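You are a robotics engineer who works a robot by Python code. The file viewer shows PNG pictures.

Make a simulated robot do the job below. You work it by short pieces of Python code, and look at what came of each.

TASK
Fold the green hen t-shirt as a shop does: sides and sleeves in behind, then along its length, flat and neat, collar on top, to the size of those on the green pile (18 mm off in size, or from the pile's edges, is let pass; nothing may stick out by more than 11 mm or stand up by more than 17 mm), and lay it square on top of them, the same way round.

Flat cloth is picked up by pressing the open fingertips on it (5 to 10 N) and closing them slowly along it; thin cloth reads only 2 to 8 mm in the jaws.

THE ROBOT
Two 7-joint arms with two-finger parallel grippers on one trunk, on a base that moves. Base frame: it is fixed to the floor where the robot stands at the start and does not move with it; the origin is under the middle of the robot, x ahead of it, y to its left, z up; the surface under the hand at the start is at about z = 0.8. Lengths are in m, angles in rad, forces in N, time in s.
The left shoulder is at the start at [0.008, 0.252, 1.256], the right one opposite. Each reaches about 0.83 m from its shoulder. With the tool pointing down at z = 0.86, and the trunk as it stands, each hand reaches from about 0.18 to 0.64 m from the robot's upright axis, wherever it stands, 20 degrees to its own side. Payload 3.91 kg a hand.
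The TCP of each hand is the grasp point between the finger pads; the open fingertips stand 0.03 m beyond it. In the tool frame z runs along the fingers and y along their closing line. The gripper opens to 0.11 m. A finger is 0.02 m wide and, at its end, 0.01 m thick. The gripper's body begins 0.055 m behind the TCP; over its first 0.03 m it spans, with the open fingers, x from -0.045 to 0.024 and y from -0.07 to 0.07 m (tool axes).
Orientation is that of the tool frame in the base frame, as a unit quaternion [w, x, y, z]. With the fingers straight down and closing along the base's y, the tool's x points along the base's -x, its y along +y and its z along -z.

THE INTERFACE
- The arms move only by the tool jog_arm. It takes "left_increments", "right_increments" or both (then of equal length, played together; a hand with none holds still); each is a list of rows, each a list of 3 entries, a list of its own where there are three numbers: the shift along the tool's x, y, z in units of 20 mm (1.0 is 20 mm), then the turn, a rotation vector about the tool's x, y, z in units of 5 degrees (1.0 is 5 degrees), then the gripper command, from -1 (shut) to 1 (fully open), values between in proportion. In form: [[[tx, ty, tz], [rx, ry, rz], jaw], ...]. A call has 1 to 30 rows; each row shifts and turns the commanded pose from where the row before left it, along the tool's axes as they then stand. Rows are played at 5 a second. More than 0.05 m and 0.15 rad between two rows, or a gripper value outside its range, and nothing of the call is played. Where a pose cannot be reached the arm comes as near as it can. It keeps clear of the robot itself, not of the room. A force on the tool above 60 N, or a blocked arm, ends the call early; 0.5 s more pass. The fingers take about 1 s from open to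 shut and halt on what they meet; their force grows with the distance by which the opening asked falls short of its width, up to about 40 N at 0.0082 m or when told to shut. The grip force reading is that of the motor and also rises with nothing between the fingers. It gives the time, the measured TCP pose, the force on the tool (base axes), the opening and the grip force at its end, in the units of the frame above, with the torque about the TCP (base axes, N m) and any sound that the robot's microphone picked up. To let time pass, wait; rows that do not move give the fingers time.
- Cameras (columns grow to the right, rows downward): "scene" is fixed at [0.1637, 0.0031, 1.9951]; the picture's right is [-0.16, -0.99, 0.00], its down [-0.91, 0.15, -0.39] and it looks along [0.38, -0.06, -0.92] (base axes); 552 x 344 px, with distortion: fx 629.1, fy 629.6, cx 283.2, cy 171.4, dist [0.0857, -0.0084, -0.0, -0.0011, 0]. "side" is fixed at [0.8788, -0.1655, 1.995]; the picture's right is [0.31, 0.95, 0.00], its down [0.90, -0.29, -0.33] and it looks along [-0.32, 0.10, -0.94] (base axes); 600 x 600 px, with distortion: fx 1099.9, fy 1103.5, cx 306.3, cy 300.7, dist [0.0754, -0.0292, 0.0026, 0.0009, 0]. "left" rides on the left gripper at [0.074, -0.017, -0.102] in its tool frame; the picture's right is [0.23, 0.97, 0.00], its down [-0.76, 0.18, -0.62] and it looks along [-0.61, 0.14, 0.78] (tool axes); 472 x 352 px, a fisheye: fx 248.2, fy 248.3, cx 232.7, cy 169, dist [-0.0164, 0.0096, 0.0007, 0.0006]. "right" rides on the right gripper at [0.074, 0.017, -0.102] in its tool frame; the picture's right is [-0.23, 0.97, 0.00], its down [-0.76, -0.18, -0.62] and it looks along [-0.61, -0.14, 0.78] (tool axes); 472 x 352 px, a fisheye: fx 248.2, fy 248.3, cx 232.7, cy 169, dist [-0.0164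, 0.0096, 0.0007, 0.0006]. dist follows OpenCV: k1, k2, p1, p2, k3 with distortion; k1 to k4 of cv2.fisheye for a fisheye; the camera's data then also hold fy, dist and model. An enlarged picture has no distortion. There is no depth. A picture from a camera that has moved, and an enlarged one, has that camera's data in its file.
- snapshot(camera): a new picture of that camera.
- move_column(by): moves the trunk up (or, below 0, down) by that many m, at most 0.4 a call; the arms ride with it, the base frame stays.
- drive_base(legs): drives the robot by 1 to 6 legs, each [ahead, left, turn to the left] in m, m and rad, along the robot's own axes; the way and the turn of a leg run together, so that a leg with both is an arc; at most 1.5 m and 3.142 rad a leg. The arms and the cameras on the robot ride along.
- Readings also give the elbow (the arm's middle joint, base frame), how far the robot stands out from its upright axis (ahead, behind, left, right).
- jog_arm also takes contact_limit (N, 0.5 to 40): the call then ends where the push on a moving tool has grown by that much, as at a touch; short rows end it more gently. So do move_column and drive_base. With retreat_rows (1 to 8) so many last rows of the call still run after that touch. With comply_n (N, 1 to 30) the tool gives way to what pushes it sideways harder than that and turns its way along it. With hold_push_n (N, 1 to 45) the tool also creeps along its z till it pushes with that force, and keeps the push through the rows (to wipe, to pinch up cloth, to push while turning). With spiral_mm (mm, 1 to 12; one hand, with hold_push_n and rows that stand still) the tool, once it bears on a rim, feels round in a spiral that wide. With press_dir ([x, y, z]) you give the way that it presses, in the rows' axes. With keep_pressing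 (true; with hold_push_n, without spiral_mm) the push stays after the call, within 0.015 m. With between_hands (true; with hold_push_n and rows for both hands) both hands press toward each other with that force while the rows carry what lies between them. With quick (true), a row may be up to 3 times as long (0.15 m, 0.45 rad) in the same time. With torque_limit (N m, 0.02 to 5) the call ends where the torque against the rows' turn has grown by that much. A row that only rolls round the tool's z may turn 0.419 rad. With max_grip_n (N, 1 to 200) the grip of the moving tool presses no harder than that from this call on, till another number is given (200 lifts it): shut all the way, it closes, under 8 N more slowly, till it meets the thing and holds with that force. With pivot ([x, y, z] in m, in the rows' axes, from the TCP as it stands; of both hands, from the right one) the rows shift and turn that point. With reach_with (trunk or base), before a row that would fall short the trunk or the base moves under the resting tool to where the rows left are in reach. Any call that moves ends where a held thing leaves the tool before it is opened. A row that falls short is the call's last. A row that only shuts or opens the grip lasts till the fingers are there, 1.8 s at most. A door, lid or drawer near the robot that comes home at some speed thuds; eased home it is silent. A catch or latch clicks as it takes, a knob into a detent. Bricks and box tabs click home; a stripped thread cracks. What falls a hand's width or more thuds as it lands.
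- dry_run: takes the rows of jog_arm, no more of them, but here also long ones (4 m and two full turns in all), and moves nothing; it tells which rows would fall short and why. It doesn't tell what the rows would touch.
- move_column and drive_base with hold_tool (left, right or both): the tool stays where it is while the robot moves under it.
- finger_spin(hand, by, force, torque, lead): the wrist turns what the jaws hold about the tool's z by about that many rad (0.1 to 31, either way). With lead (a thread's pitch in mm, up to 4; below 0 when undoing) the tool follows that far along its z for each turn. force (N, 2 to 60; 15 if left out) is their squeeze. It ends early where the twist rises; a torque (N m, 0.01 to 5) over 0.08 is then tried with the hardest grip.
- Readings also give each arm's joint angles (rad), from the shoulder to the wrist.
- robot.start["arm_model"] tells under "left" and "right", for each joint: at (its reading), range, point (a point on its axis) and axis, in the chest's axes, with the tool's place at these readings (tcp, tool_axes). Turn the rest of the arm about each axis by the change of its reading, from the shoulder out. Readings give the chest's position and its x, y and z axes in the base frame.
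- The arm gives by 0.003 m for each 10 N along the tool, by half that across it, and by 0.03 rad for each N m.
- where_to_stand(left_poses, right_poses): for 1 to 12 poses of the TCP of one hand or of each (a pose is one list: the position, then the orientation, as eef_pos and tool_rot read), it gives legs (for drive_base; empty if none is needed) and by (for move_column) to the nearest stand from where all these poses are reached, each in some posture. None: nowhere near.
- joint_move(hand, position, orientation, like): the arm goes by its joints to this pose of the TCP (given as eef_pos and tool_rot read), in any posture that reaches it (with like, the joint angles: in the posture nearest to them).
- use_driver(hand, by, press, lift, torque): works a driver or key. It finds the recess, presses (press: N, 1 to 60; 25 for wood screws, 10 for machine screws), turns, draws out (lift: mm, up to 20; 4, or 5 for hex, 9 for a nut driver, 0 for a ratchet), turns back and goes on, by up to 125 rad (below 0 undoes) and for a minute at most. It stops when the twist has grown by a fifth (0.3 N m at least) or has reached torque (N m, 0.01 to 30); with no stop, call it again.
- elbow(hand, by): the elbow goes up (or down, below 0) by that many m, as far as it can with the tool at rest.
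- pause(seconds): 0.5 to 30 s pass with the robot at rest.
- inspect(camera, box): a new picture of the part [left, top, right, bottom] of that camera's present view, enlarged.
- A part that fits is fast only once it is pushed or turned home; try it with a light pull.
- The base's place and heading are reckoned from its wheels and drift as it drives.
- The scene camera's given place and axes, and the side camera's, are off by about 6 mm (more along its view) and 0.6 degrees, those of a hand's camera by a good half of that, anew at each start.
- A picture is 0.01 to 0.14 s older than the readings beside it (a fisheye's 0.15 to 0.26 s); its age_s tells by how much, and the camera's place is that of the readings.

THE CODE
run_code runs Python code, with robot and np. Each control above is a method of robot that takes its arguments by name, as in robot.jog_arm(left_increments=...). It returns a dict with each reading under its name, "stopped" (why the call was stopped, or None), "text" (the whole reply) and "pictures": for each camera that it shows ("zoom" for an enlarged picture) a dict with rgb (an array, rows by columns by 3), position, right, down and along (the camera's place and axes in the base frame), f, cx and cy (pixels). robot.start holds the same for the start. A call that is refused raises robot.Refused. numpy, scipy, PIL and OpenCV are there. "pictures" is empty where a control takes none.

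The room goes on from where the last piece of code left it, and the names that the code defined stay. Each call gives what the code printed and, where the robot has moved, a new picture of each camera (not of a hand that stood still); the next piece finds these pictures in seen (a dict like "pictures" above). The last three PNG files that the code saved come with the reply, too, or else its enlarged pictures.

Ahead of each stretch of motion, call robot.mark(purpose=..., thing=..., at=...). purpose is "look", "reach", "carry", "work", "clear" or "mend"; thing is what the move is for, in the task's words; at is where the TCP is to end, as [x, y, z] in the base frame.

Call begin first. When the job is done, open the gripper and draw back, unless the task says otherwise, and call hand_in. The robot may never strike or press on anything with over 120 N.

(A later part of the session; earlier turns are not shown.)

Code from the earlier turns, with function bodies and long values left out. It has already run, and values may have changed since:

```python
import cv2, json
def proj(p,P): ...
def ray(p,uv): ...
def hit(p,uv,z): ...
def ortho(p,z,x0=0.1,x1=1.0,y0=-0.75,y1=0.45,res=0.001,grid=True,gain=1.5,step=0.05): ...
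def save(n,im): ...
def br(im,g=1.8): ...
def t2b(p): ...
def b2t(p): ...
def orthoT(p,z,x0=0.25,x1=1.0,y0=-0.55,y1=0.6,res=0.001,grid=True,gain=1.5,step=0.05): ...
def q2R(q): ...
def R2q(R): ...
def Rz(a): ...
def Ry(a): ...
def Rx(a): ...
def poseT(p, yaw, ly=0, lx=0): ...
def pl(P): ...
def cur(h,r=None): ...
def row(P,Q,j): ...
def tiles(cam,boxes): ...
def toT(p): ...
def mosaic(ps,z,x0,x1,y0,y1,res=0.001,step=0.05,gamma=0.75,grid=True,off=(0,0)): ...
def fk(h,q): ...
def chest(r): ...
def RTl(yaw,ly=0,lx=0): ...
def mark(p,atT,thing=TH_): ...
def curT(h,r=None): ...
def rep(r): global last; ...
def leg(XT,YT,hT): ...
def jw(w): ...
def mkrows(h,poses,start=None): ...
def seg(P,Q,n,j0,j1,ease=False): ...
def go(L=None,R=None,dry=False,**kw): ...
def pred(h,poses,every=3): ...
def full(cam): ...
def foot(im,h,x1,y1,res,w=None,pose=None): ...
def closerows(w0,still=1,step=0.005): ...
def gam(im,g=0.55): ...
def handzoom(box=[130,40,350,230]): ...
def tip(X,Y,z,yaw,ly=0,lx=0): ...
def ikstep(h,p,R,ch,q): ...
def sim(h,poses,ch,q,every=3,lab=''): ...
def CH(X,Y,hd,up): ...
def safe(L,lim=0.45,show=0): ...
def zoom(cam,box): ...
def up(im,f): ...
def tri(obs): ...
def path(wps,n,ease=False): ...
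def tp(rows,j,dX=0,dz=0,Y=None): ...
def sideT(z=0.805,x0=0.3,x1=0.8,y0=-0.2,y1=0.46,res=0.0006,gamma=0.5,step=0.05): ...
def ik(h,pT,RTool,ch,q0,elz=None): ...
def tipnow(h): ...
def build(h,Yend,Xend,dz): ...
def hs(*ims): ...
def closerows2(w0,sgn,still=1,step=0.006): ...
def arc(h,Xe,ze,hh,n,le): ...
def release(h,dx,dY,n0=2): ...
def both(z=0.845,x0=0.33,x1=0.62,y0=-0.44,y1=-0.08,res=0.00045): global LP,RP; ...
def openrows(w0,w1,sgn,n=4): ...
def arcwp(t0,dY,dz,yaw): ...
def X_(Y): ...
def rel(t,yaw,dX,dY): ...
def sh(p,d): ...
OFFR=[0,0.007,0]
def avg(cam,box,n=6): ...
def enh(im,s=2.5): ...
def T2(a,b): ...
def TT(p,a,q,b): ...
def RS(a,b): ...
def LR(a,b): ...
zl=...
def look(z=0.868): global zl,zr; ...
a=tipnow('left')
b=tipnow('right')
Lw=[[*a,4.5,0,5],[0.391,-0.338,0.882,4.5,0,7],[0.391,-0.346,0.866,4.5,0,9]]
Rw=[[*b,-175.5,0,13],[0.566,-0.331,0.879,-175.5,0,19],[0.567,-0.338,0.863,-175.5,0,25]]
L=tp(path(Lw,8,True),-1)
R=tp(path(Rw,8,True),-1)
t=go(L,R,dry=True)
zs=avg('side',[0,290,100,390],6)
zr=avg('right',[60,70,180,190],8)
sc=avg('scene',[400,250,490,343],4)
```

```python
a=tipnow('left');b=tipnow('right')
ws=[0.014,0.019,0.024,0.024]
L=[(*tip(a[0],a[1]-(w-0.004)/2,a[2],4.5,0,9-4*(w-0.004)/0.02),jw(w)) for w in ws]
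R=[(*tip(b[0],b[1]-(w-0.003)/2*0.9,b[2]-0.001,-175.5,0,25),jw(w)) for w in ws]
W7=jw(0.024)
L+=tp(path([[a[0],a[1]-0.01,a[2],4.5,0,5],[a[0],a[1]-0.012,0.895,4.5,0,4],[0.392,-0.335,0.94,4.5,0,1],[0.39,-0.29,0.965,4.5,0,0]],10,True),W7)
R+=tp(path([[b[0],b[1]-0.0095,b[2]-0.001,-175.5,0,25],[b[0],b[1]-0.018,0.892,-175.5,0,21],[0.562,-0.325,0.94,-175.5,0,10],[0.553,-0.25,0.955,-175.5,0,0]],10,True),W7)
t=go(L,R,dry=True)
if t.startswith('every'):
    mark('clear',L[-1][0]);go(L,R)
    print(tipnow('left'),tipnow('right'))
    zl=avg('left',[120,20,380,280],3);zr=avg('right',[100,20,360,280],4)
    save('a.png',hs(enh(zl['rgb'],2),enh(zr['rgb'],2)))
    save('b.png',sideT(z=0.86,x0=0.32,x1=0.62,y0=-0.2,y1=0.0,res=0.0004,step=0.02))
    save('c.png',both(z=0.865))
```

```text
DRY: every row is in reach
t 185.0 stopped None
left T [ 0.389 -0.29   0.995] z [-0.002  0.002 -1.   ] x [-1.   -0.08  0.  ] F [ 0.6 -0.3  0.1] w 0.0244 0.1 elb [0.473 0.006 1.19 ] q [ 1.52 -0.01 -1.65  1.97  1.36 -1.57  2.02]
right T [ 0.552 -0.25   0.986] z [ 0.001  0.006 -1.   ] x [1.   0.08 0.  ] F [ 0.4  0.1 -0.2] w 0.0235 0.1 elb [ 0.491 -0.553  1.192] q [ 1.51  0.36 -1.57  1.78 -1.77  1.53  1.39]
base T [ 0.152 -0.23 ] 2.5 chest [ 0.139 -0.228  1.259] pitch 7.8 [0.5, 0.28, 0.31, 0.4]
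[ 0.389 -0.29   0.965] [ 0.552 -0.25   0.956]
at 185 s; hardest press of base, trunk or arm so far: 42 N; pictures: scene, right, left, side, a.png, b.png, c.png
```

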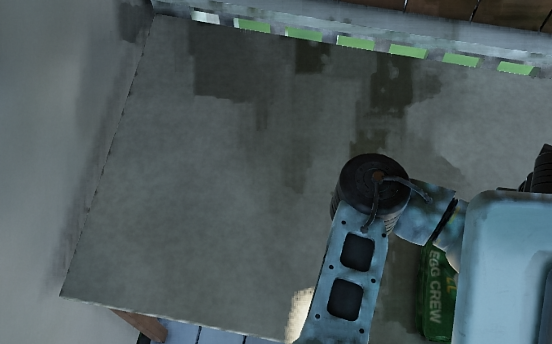

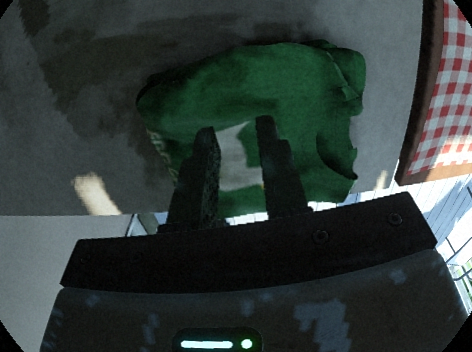

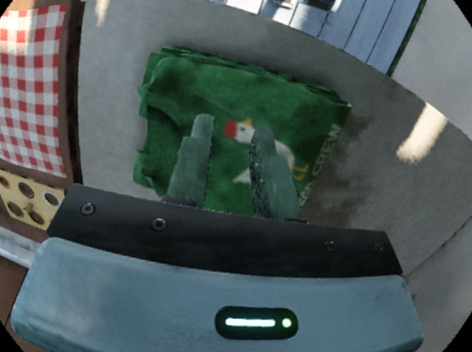

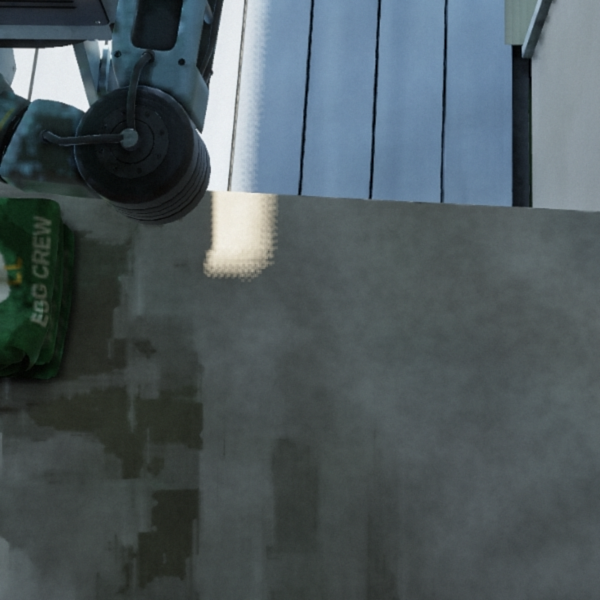

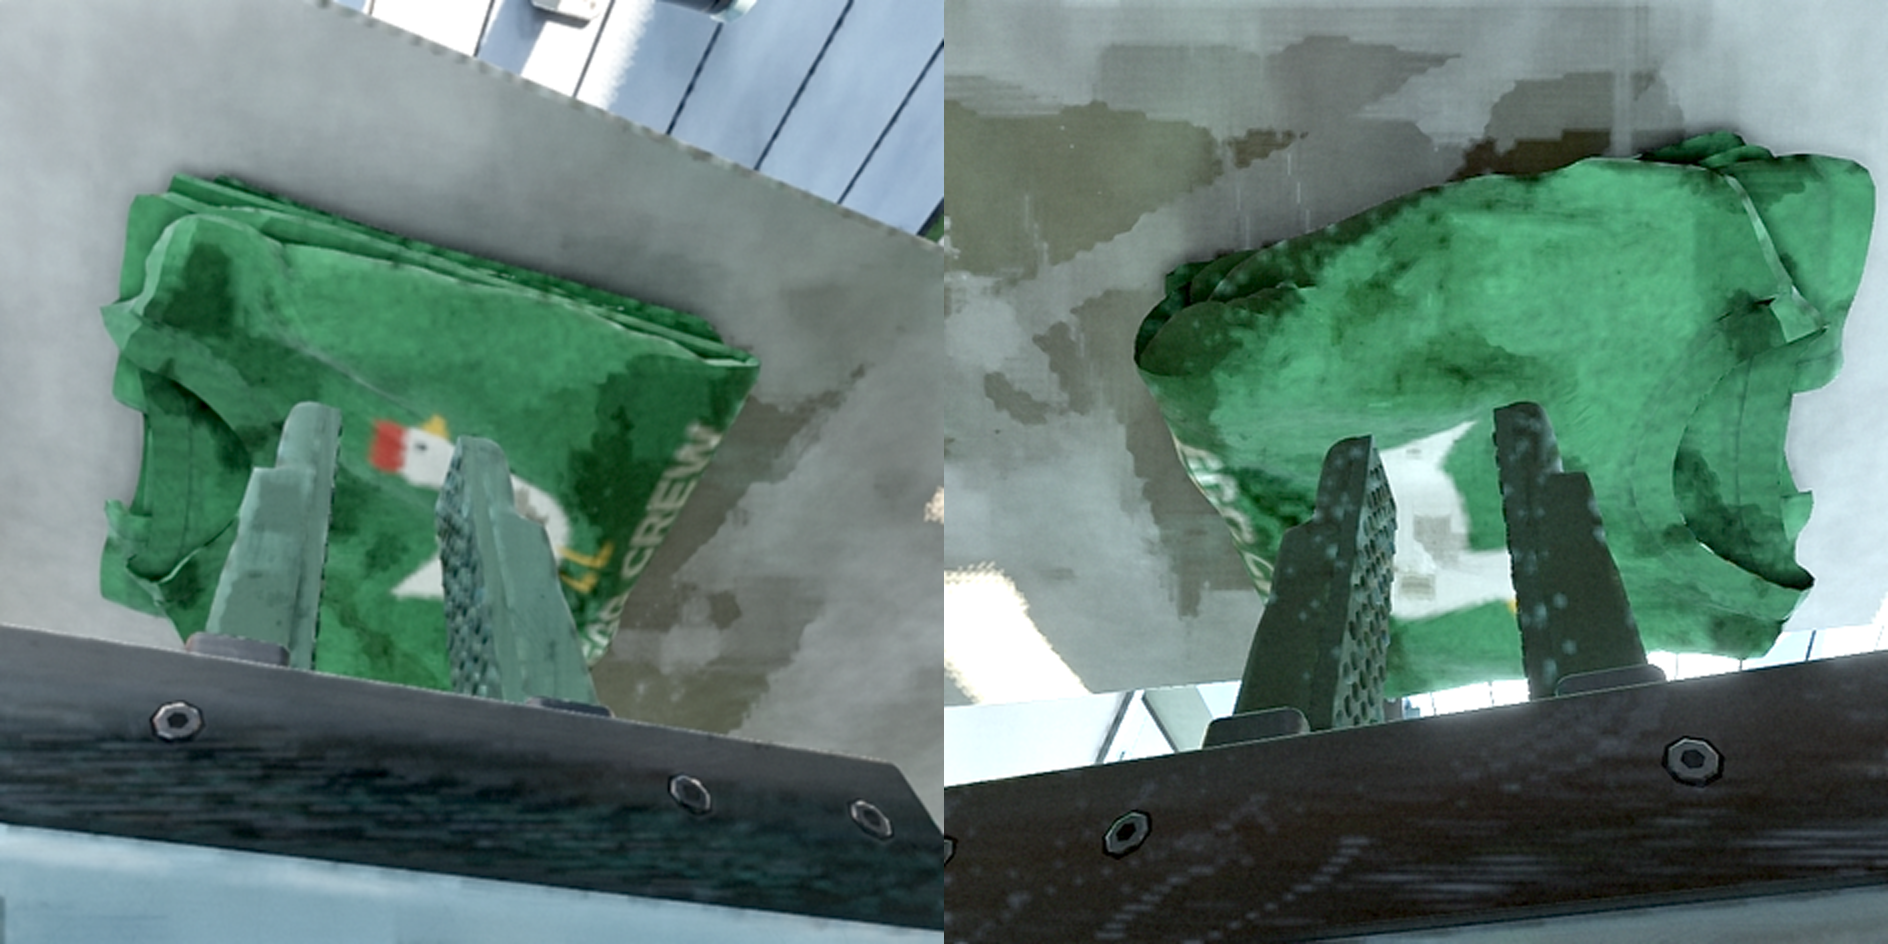

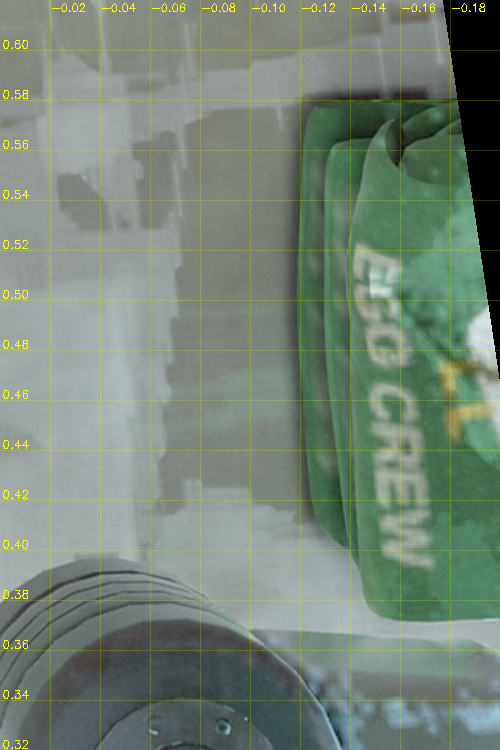

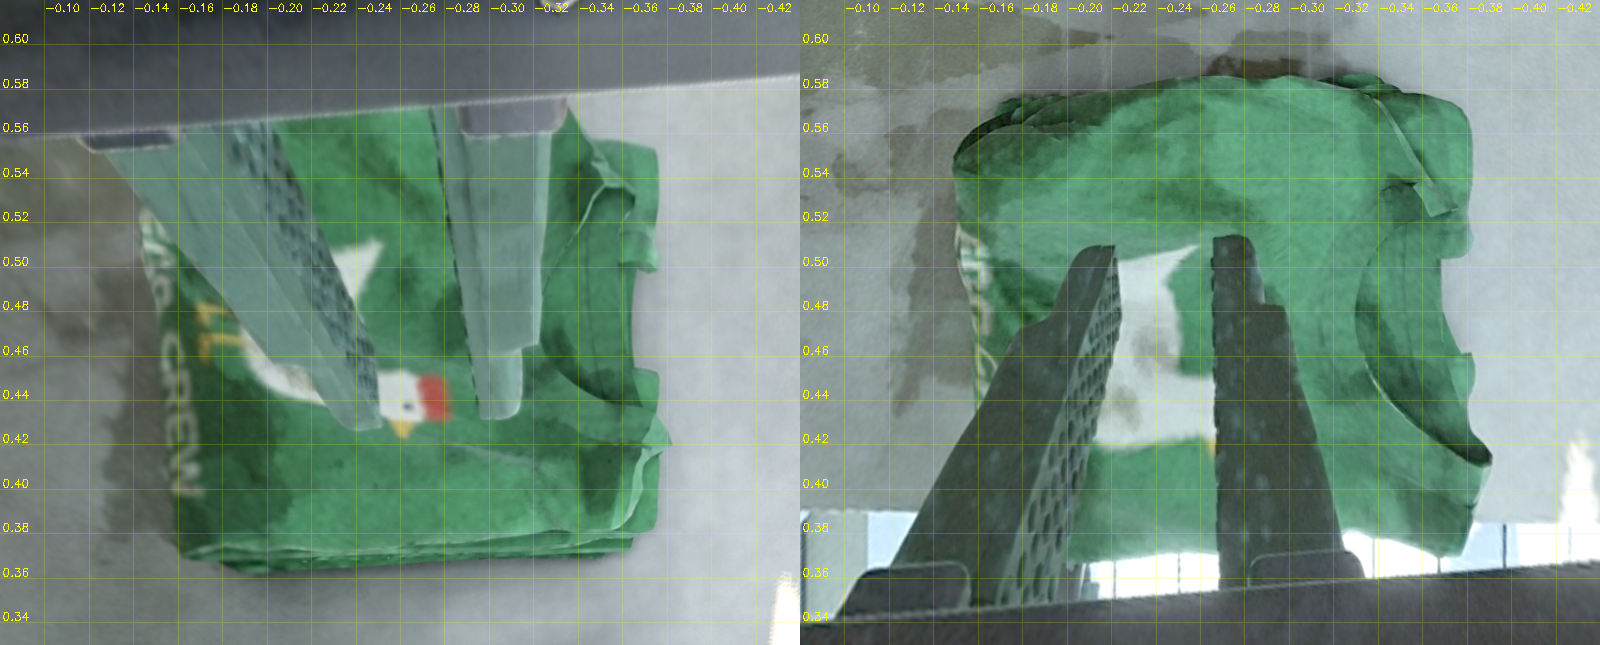

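```python
ZR=sh(zr,OFFR)
def LR(a,b):return tri([(zl,np.array(a)/2),(ZR,(np.array(b)-[944,0])/2)])
print('tail',LR((392,595),(1478,421)))
print('near neck',LR((103,310),(1813,578)))
print('near hem flap',LR((115,400),(1811,492)))
print('far hem flap',LR((107,502),(1795,392)))
print('far hem corner',LR((102,595),(1870,168)))
print('far neck',LR((130,562),(1827,326)), LR((158,582),(1773,300)))
print('front neckline',LR((250,455),(1674,470)))
print('beak',LR((440,416),(1512,608)))
zs=avg('side',[0,190,200,390],4);ZS=sh(zs,[0,-0.006,0])
save('a.png',enh(zs['rgb'],2))
z2=avg('right',[120,30,250,160],8);save('b.png',enh(z2['rgb'],2.4))
z3=avg('right',[250,25,380,155],8);save('c.png',enh(z3['rgb'],2.4))
```

```text
tail (array([ 0.51 , -0.252,  0.868]), [0.001, 0.001])
near neck (array([ 0.419, -0.381,  0.869]), [0.0009, 0.0009])
near hem flap (array([ 0.457, -0.377,  0.86 ]), [0.0007, 0.0007])
far hem flap (array([ 0.501, -0.371,  0.86 ]), [0.0057, 0.0057])
far hem corner (array([ 0.568, -0.379,  0.85 ]), [0.0004, 0.0004])
far neck (array([ 0.527, -0.365,  0.868]), [0.0018, 0.0018]) (array([ 0.537, -0.351,  0.864]), [0.0005, 0.0005])
front neckline (array([ 0.469, -0.326,  0.852]), [0.0012, 0.0012])
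beak (array([ 0.421, -0.26 ,  0.869]), [0.0017, 0.0017])
at 185 s; hardest press of base, trunk or arm so far: 42 N; pictures: a.png, b.png, c.png
```

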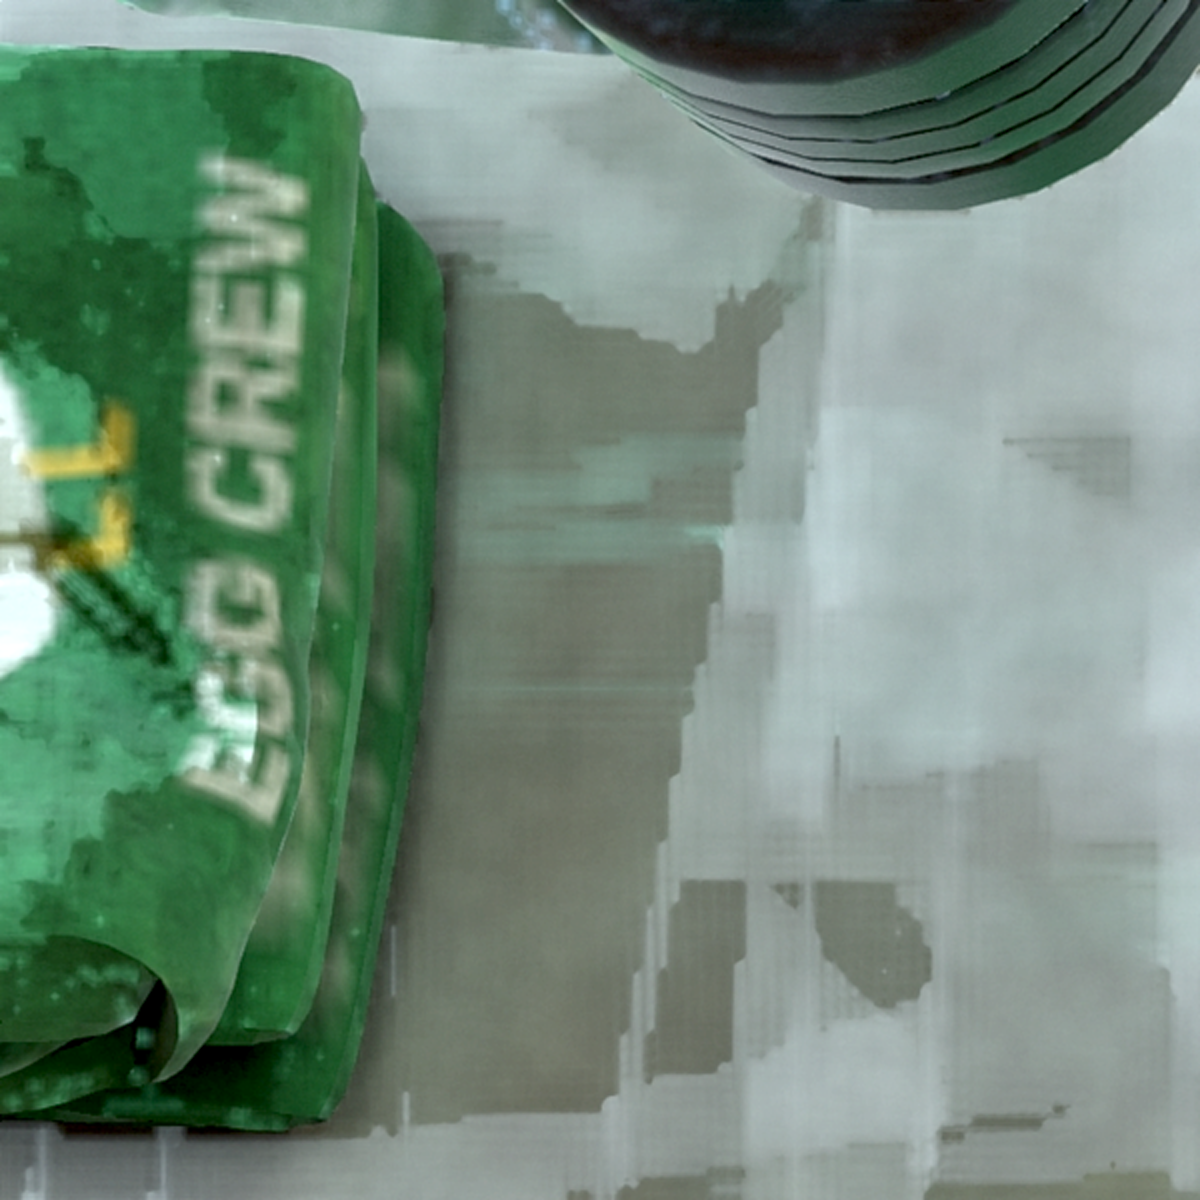

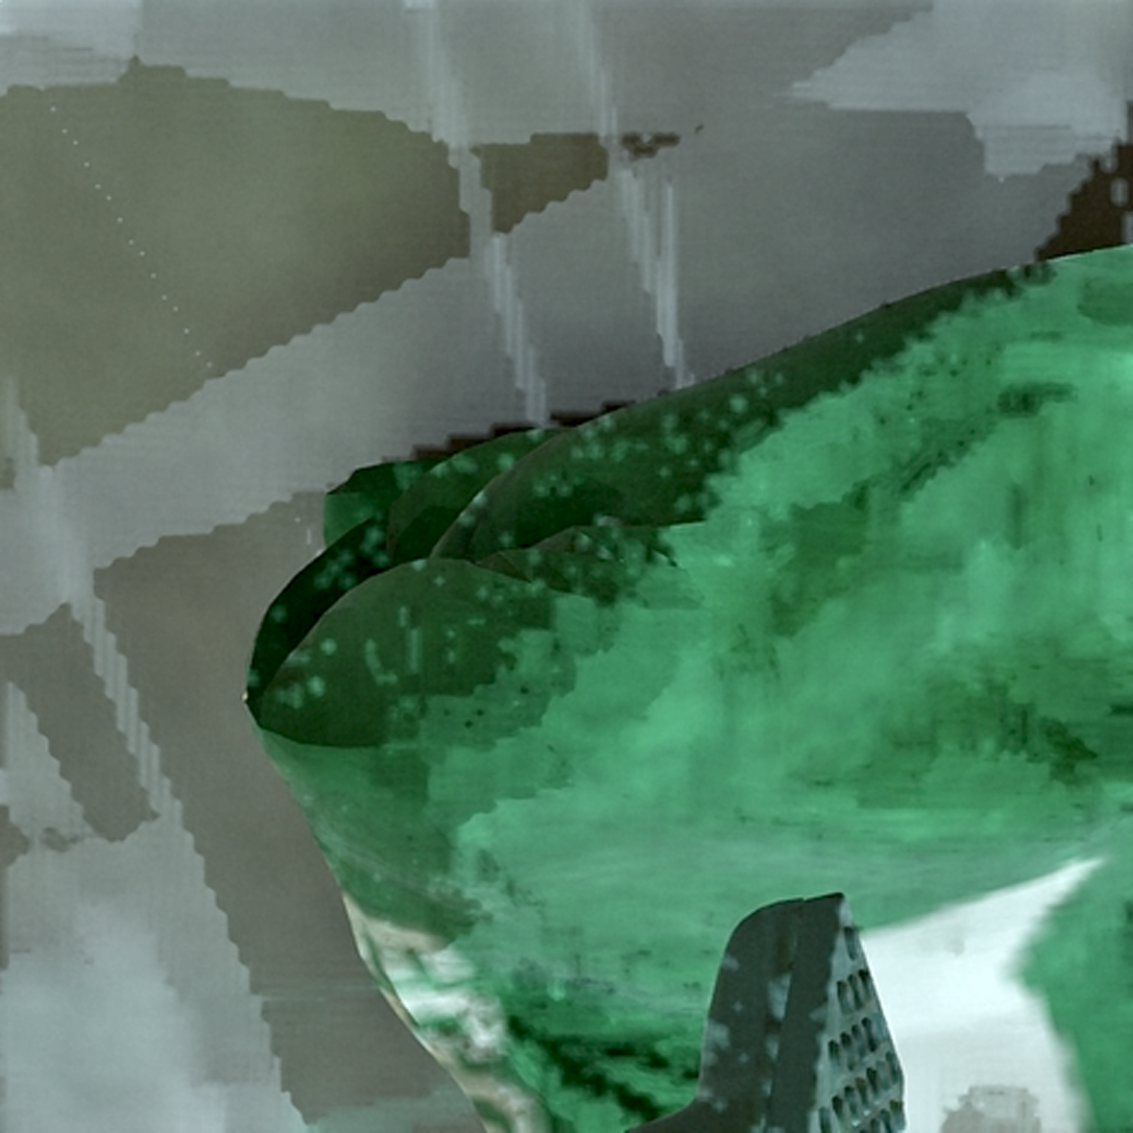

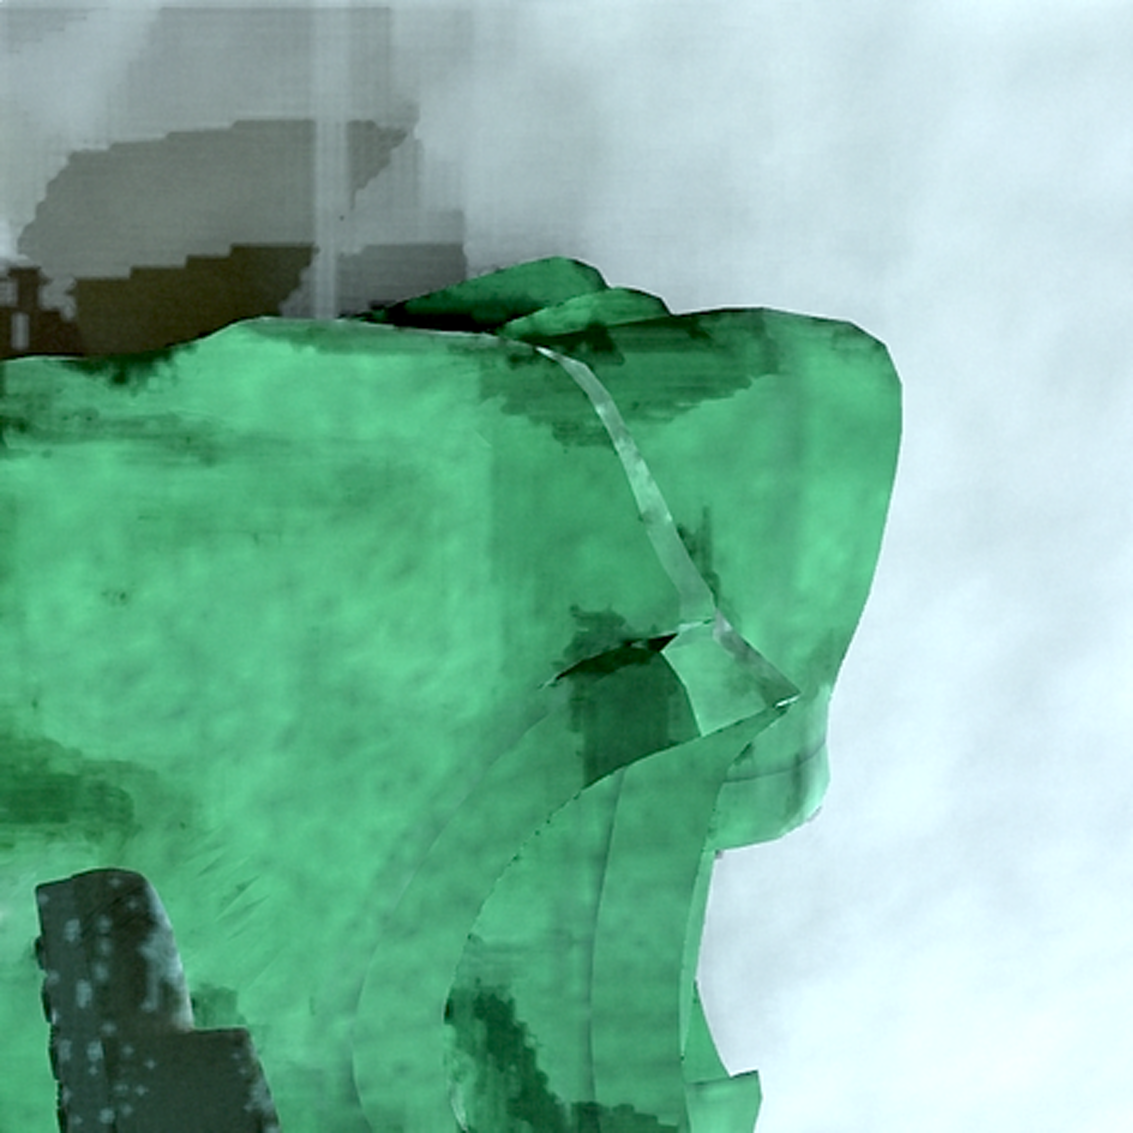

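```python
Z2=sh(z2,OFFR)
def RS(a,b):return tri([(Z2,np.array(a)/2.4),(ZS,np.array(b)/2)])
print('crease end',RS((258,722),(163,985)))
print('crease crest',RS((380,747),(55,936)),RS((330,745),(100,942)))
print('loop bottom',RS((385,517),(160,1082)))
print('under lobe',RS((430,560),(60,1043)),RS((350,590),(130,1025)))
print('E corner',RS((345,895),(270,822)),RS((440,945),(185,780)))
print('pile lower corner',RS((328,495),(330,1115)))
# side/left stereo of the print
ZL=zl
def LS(a,b):return tri([(zl,np.array(a)/2),(ZS,np.array(b)/2)])
print('foot',LS((610,545),(122,405)),'W',LS((690,428),(205,160)),'near corner',LS((758,365),(345,80)))
o=b2t(np.array(z2['position']));print('right cam',o)
for uv in[(640,400),(850,320),(1050,260)]:
    d=ray(z2,[np.array(uv)/2.4])[0];O=np.array(z2['position']);print([b2t(O+d*(z-O[2])/d[2]).round(3) for z in(0.85,0.87)])
for uv in[(0,357),(260,320),(530,342),(850,325),(620,290),(560,258)]:
    d=ray(z3,[np.array(uv)/2.4])[0];O=np.array(z3['position']);print(uv,[b2t(O+d*(z-O[2])/d[2]).round(3) for z in(0.835,0.85,0.865)])
```

```text
crease end (array([ 0.56 , -0.156,  0.891]), [0.0036, 0.0036])
crease crest (array([ 0.556, -0.173,  0.9  ]), [0.0019, 0.0019]) (array([ 0.556, -0.166,  0.897]), [0.0019, 0.0019])
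loop bottom (array([ 0.568, -0.164,  0.852]), [0.0018, 0.0018])
under lobe (array([ 0.568, -0.176,  0.874]), [0.0018, 0.0018]) (array([ 0.565, -0.165,  0.873]), [0.0009, 0.0009])
E corner (array([ 0.524, -0.147,  0.87 ]), [0.0018, 0.0018]) (array([ 0.52 , -0.161,  0.879]), [0.0023, 0.0023])
pile lower corner (array([ 0.563, -0.142,  0.814]), [0.0016, 0.0016])
foot (array([ 0.45 , -0.18 ,  0.878]), [0.0013, 0.0013]) W (array([ 0.398, -0.174,  0.871]), [0.0012, 0.0012]) near corner (array([ 0.374, -0.155,  0.855]), [0.001, 0.001])
right cam [ 0.626 -0.262  1.087]
[array([ 0.575, -0.208,  0.85 ]), array([ 0.579, -0.213,  0.87 ])]
[array([ 0.58 , -0.237,  0.85 ]), array([ 0.584, -0.239,  0.87 ])]
[array([ 0.583, -0.262,  0.85 ]), array([ 0.587, -0.262,  0.87 ])]
(0, 357) [array([ 0.581, -0.269,  0.835]), array([ 0.584, -0.269,  0.85 ]), array([ 0.586, -0.268,  0.865])]
(260, 320) [array([ 0.58 , -0.306,  0.835]), array([ 0.583, -0.303,  0.85 ]), array([ 0.585, -0.301,  0.865])]
(530, 342) [array([ 0.571, -0.344,  0.835]), array([ 0.575, -0.339,  0.85 ]), array([ 0.578, -0.334,  0.865])]
(850, 325) [array([ 0.567, -0.388,  0.835]), array([ 0.57 , -0.381,  0.85 ]), array([ 0.574, -0.373,  0.865])]
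(620, 290) [array([ 0.576, -0.356,  0.835]), array([ 0.579, -0.35 ,  0.85 ]), array([ 0.582, -0.344,  0.865])]
(560, 258) [array([ 0.581, -0.347,  0.835]), array([ 0.584, -0.342,  0.85 ]), array([ 0.587, -0.337,  0.865])]
at 185 s; hardest press of base, trunk or arm so far: 42 N; pictures: none, as the robot has not moved
```

```python
b=tipnow('right')
R1=tp(path([[*b,-175.5,0,0],[0.552,-0.20,0.937,-175.5,0,0],[0.551,-0.180,0.905,-175.5,0,0]],7,True),W7)
R2=tp(path([[0.551,-0.180,0.905,-175.5,0,0],[0.546,-0.178,0.865,-175.5,0,0],[0.545,-0.178,0.845,-175.5,0,0]],12),W7)
t=go(None,R1+R2,dry=True)
if t.startswith('every'):
    mark('work',R2[-1][0]);go(None,R1);go(None,R2,contact_limit=6)
    print(tipnow('right'))
    zr=avg('right',[130,30,390,290],4);save('a.png',enh(zr['rgb'],2.3))
    save('b.png',sideT(z=0.86,x0=0.32,x1=0.62,y0=-0.2,y1=0.0,res=0.0004,step=0.02))
```

```text
DRY: every row is in reach
t 186.7 stopped None
left T [ 0.389 -0.29   0.995] z [-0.002  0.002 -1.   ] x [-1.   -0.08  0.  ] F [ 0.2 -0.   0.1] w 0.0244 0.0 elb [0.473 0.006 1.19 ] q [ 1.52 -0.01 -1.65  1.97  1.36 -1.58  2.02]
right T [ 0.551 -0.18   0.935] z [ 0.003 -0.003 -1.   ] x [1.   0.08 0.  ] F [ 0.2  0.1 -0.4] w 0.0235 0.1 elb [ 0.492 -0.481  1.164] q [ 1.44  0.14 -1.63  1.55 -1.85  1.47  1.39]
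base T [ 0.152 -0.23 ] 2.5 chest [ 0.139 -0.228  1.259] pitch 7.8 [0.5, 0.28, 0.31, 0.32]
t 189.6 stopped stopped in row 12 (right hand): the force on the tool changed by as much as was asked; the commanded pose now lies on the row's line, as far along as the tool got
left T [ 0.389 -0.29   0.995] z [-0.003  0.003 -1.   ] x [-1.   -0.08  0.  ] F [0.5 0.1 0.1] w 0.0244 0.0 elb [0.473 0.006 1.19 ] q [ 1.52 -0.01 -1.65  1.97  1.36 -1.58  2.02]
right T [ 0.546 -0.178  0.887] z [-0.004  0.001 -1.   ] x [ 1.    0.08 -0.  ] F [ 0.8 -0.4  4.1] w 0.0235 0.0 elb [ 0.484 -0.474  1.139] q [ 1.36  0.12 -1.67  1.48 -1.91  1.4   1.38]
base T [ 0.152 -0.23 ] 2.5 chest [ 0.139 -0.228  1.259] pitch 7.7 [0.49, 0.28, 0.31, 0.32]
[ 0.546 -0.178  0.857]
at 190 s; hardest press of base, trunk or arm so far: 42 N; pictures: scene, right, side, a.png, b.png
```

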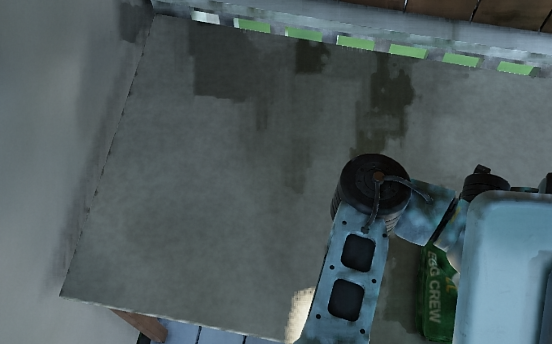

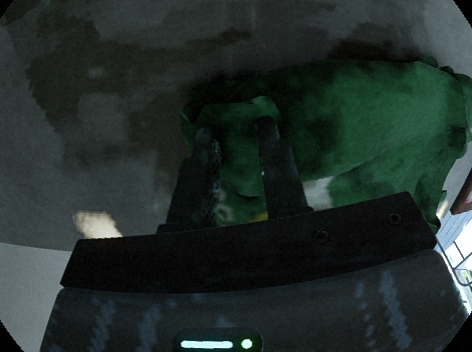

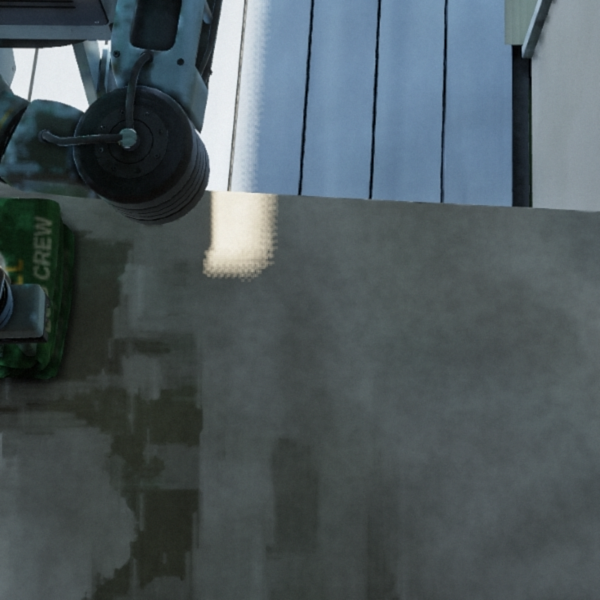

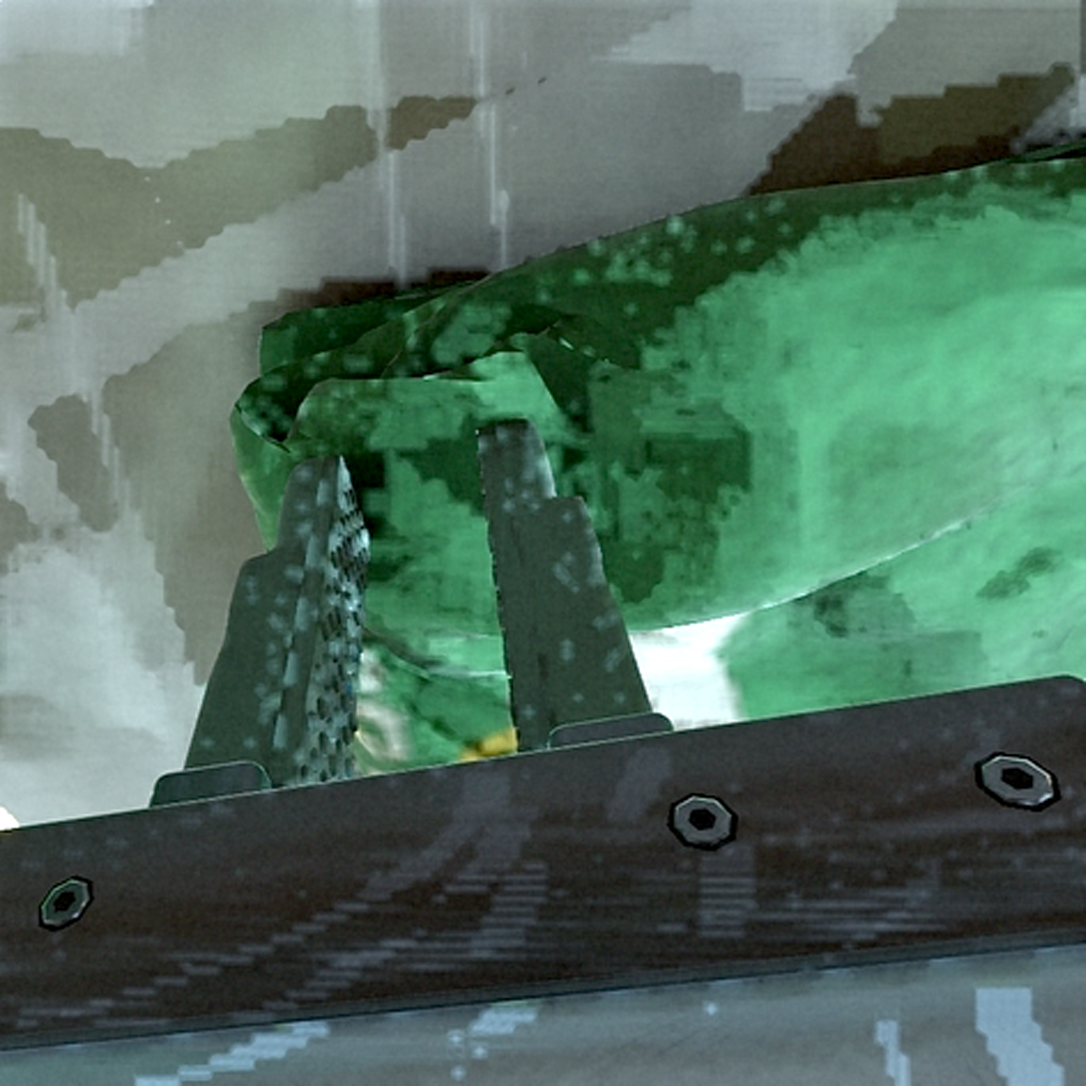

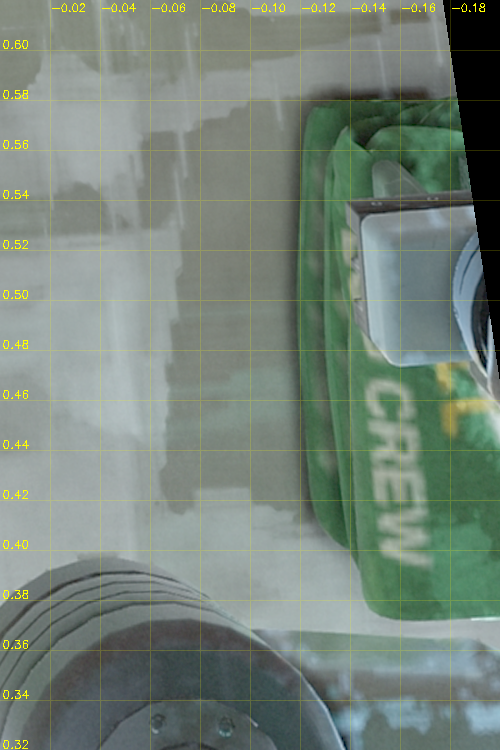

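```python
b=tipnow('right')
mark('work',curT('right')[0]-[0,0,0.002])
r=robot.jog_arm(right_increments=[[[0,0,0],[0,0,0],W7]]*5,hold_push_n=10);rep(r);print(tipnow('right'))
b=tipnow('right')
R1=tp(path([[*b,-175.5,0,0],[b[0],b[1]-0.002,0.895,-175.5,0,0],[0.550,-0.205,0.925,-175.5,0,0],[0.552,-0.235,0.925,-175.5,0,0]],9,True),W7)
mark('work',R1[-1][0]);go(None,R1)
z2=avg('right',[110,30,300,220],6);save('a.png',enh(z2['rgb'],2.4))
zs=avg('side',[0,190,200,390],4);save('c.png',enh(zs['rgb'],2))
save('b.png',sideT(z=0.86,x0=0.32,x1=0.62,y0=-0.2,y1=0.0,res=0.0004,step=0.02))
```

```text
t 190.8 stopped None
left T [ 0.389 -0.29   0.995] z [-0.003  0.003 -1.   ] x [-1.   -0.08  0.  ] F [0.4 0.  0.1] w 0.0244 0.2 elb [0.473 0.006 1.19 ] q [ 1.52 -0.01 -1.65  1.97  1.36 -1.57  2.02]
right T [ 0.546 -0.178  0.885] z [-0.002  0.002 -1.   ] x [ 1.    0.08 -0.  ] F [ 0.4 -1.3  9.4] w 0.0235 0.0 elb [ 0.483 -0.473  1.137] q [ 1.36  0.12 -1.68  1.48 -1.91  1.4   1.38]
base T [ 0.152 -0.23 ] 2.5 chest [ 0.138 -0.228  1.259] pitch 7.7 [0.49, 0.28, 0.31, 0.32]
[ 0.546 -0.178  0.855]
t 193.1 stopped None
left T [ 0.389 -0.29   0.995] z [-0.002  0.002 -1.   ] x [-1.   -0.08  0.  ] F [0.3 0.  0.2] w 0.0244 0.0 elb [0.473 0.006 1.19 ] q [ 1.52 -0.01 -1.65  1.97  1.36 -1.58  2.02]
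right T [ 0.551 -0.236  0.951] z [-0.003  0.003 -1.   ] x [ 1.    0.08 -0.  ] F [ 0.3 -0.2 -0.5] w 0.0235 0.0 elb [ 0.489 -0.537  1.172] q [ 1.46  0.31 -1.6   1.71 -1.83  1.49  1.38]
base T [ 0.152 -0.23 ] 2.5 chest [ 0.139 -0.228  1.259] pitch 7.8 [0.5, 0.28, 0.31, 0.38]
at 193 s; hardest press of base, trunk or arm so far: 42 N; pictures: scene, right, side, a.png, c.png, b.png
```

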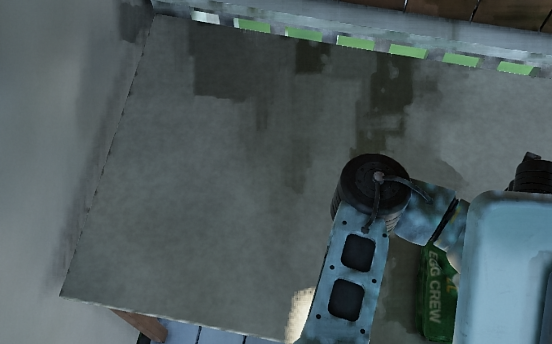

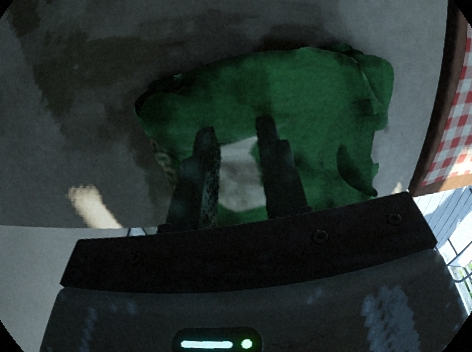

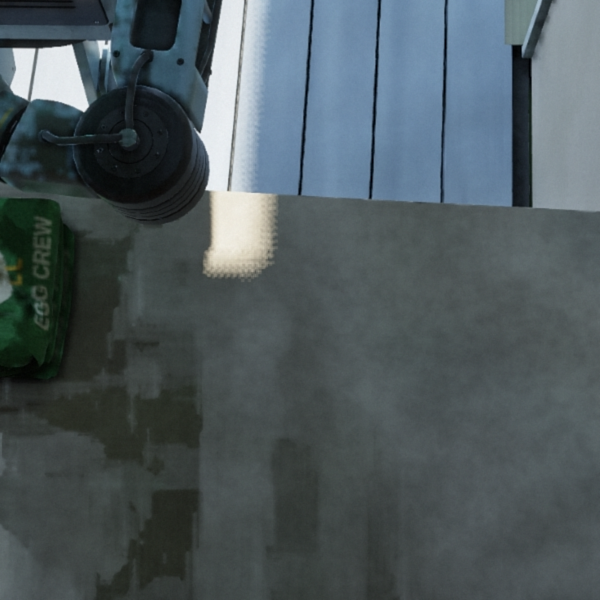

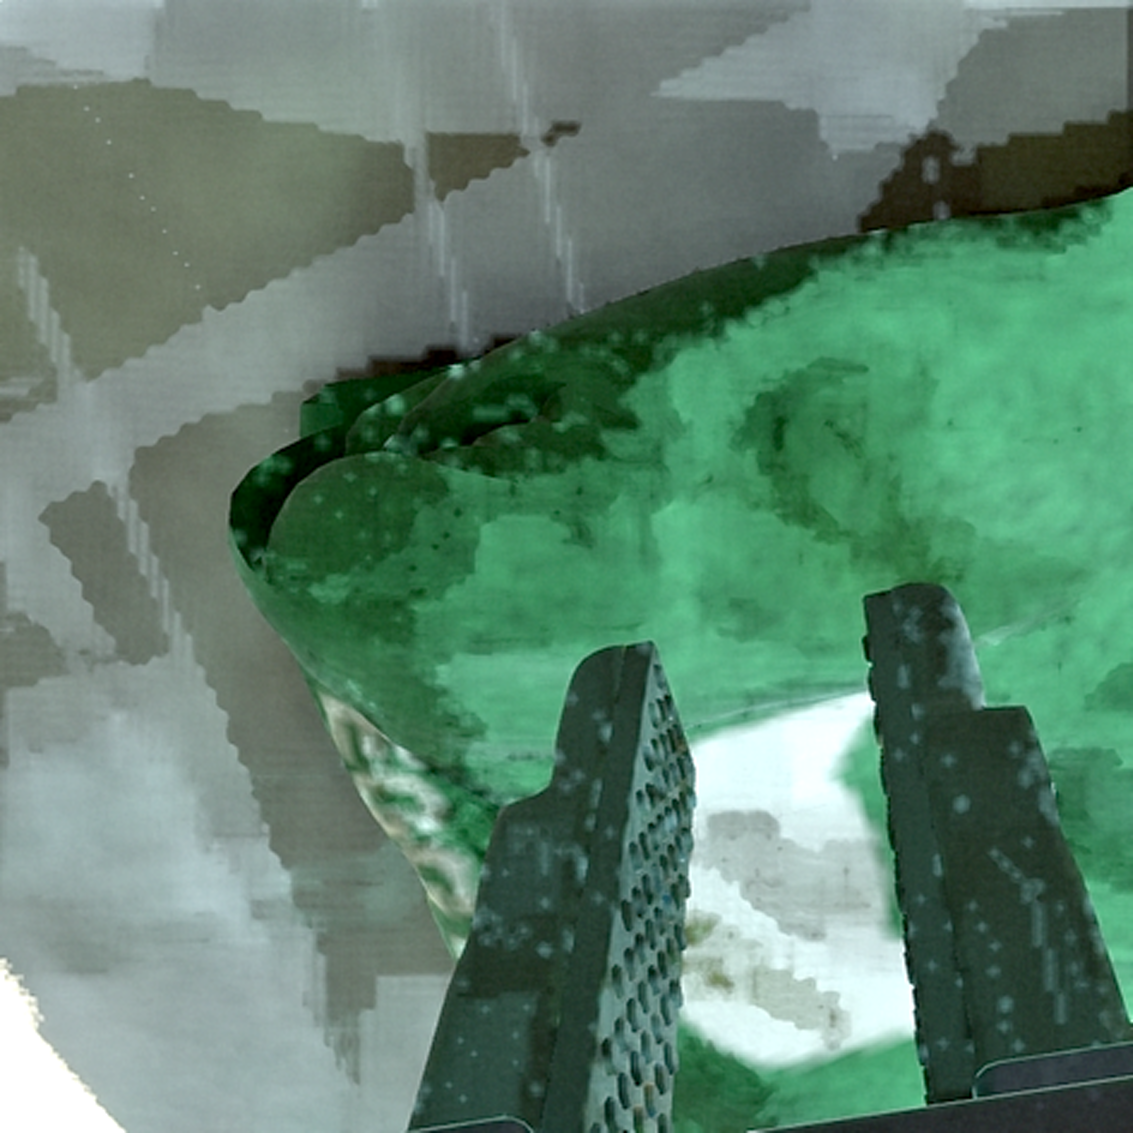

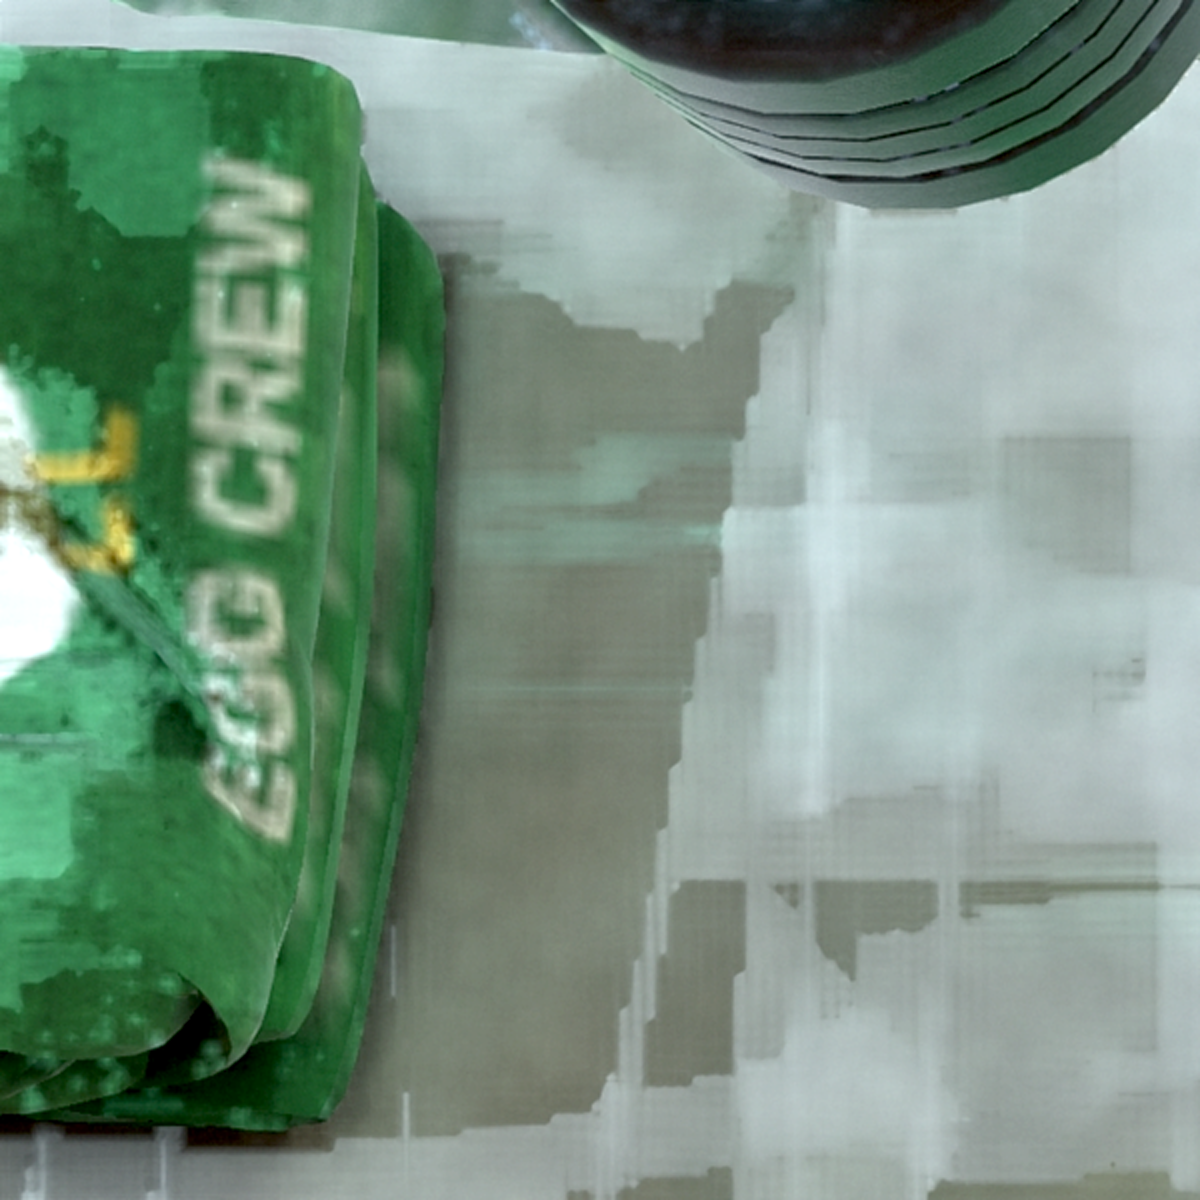

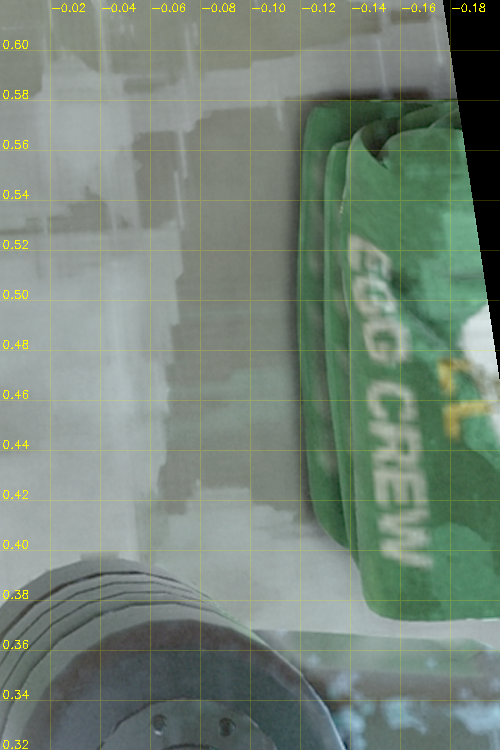

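```python
Z2=sh(z2,OFFR);ZS=sh(zs,[0,-0.006,0])
def RS(a,b):return tri([(Z2,np.array(a)/2.4),(ZS,np.array(b)/2)])
print('crease end',RS((252,570),(195,990)),RS((268,565),(190,985)))
print('loop corner',RS((232,497),(232,1060)))
print('under lobe',RS((370,452),(100,1057)),RS((310,478),(160,1040)))
print('E corner',RS((310,680),(290,840)),RS((365,715),(205,785)))
zl2=avg('left',[200,100,330,230],6);save('a.png',enh(zl2['rgb'],2.4))
# right/left + earlier right pose for the tail
print(b2t(np.array(z2['position'])),b2t(np.array(zl2['position'])))
```

```text
crease end (array([ 0.559, -0.152,  0.881]), [0.0023, 0.0023]) (array([ 0.558, -0.154,  0.879]), [0.0018, 0.0018])
loop corner (array([ 0.567, -0.148,  0.868]), [0.0031, 0.0031])
under lobe (array([ 0.569, -0.171,  0.867]), [0.0018, 0.0018]) (array([ 0.566, -0.161,  0.868]), [0.0012, 0.0012])
E corner (array([ 0.527, -0.144,  0.862]), [0.0001, 0.0001]) (array([ 0.523, -0.157,  0.873]), [0.0017, 0.0017])
[ 0.626 -0.247  1.052] [ 0.317 -0.314  1.096]
at 193 s; hardest press of base, trunk or arm so far: 42 N; pictures: a.png
```

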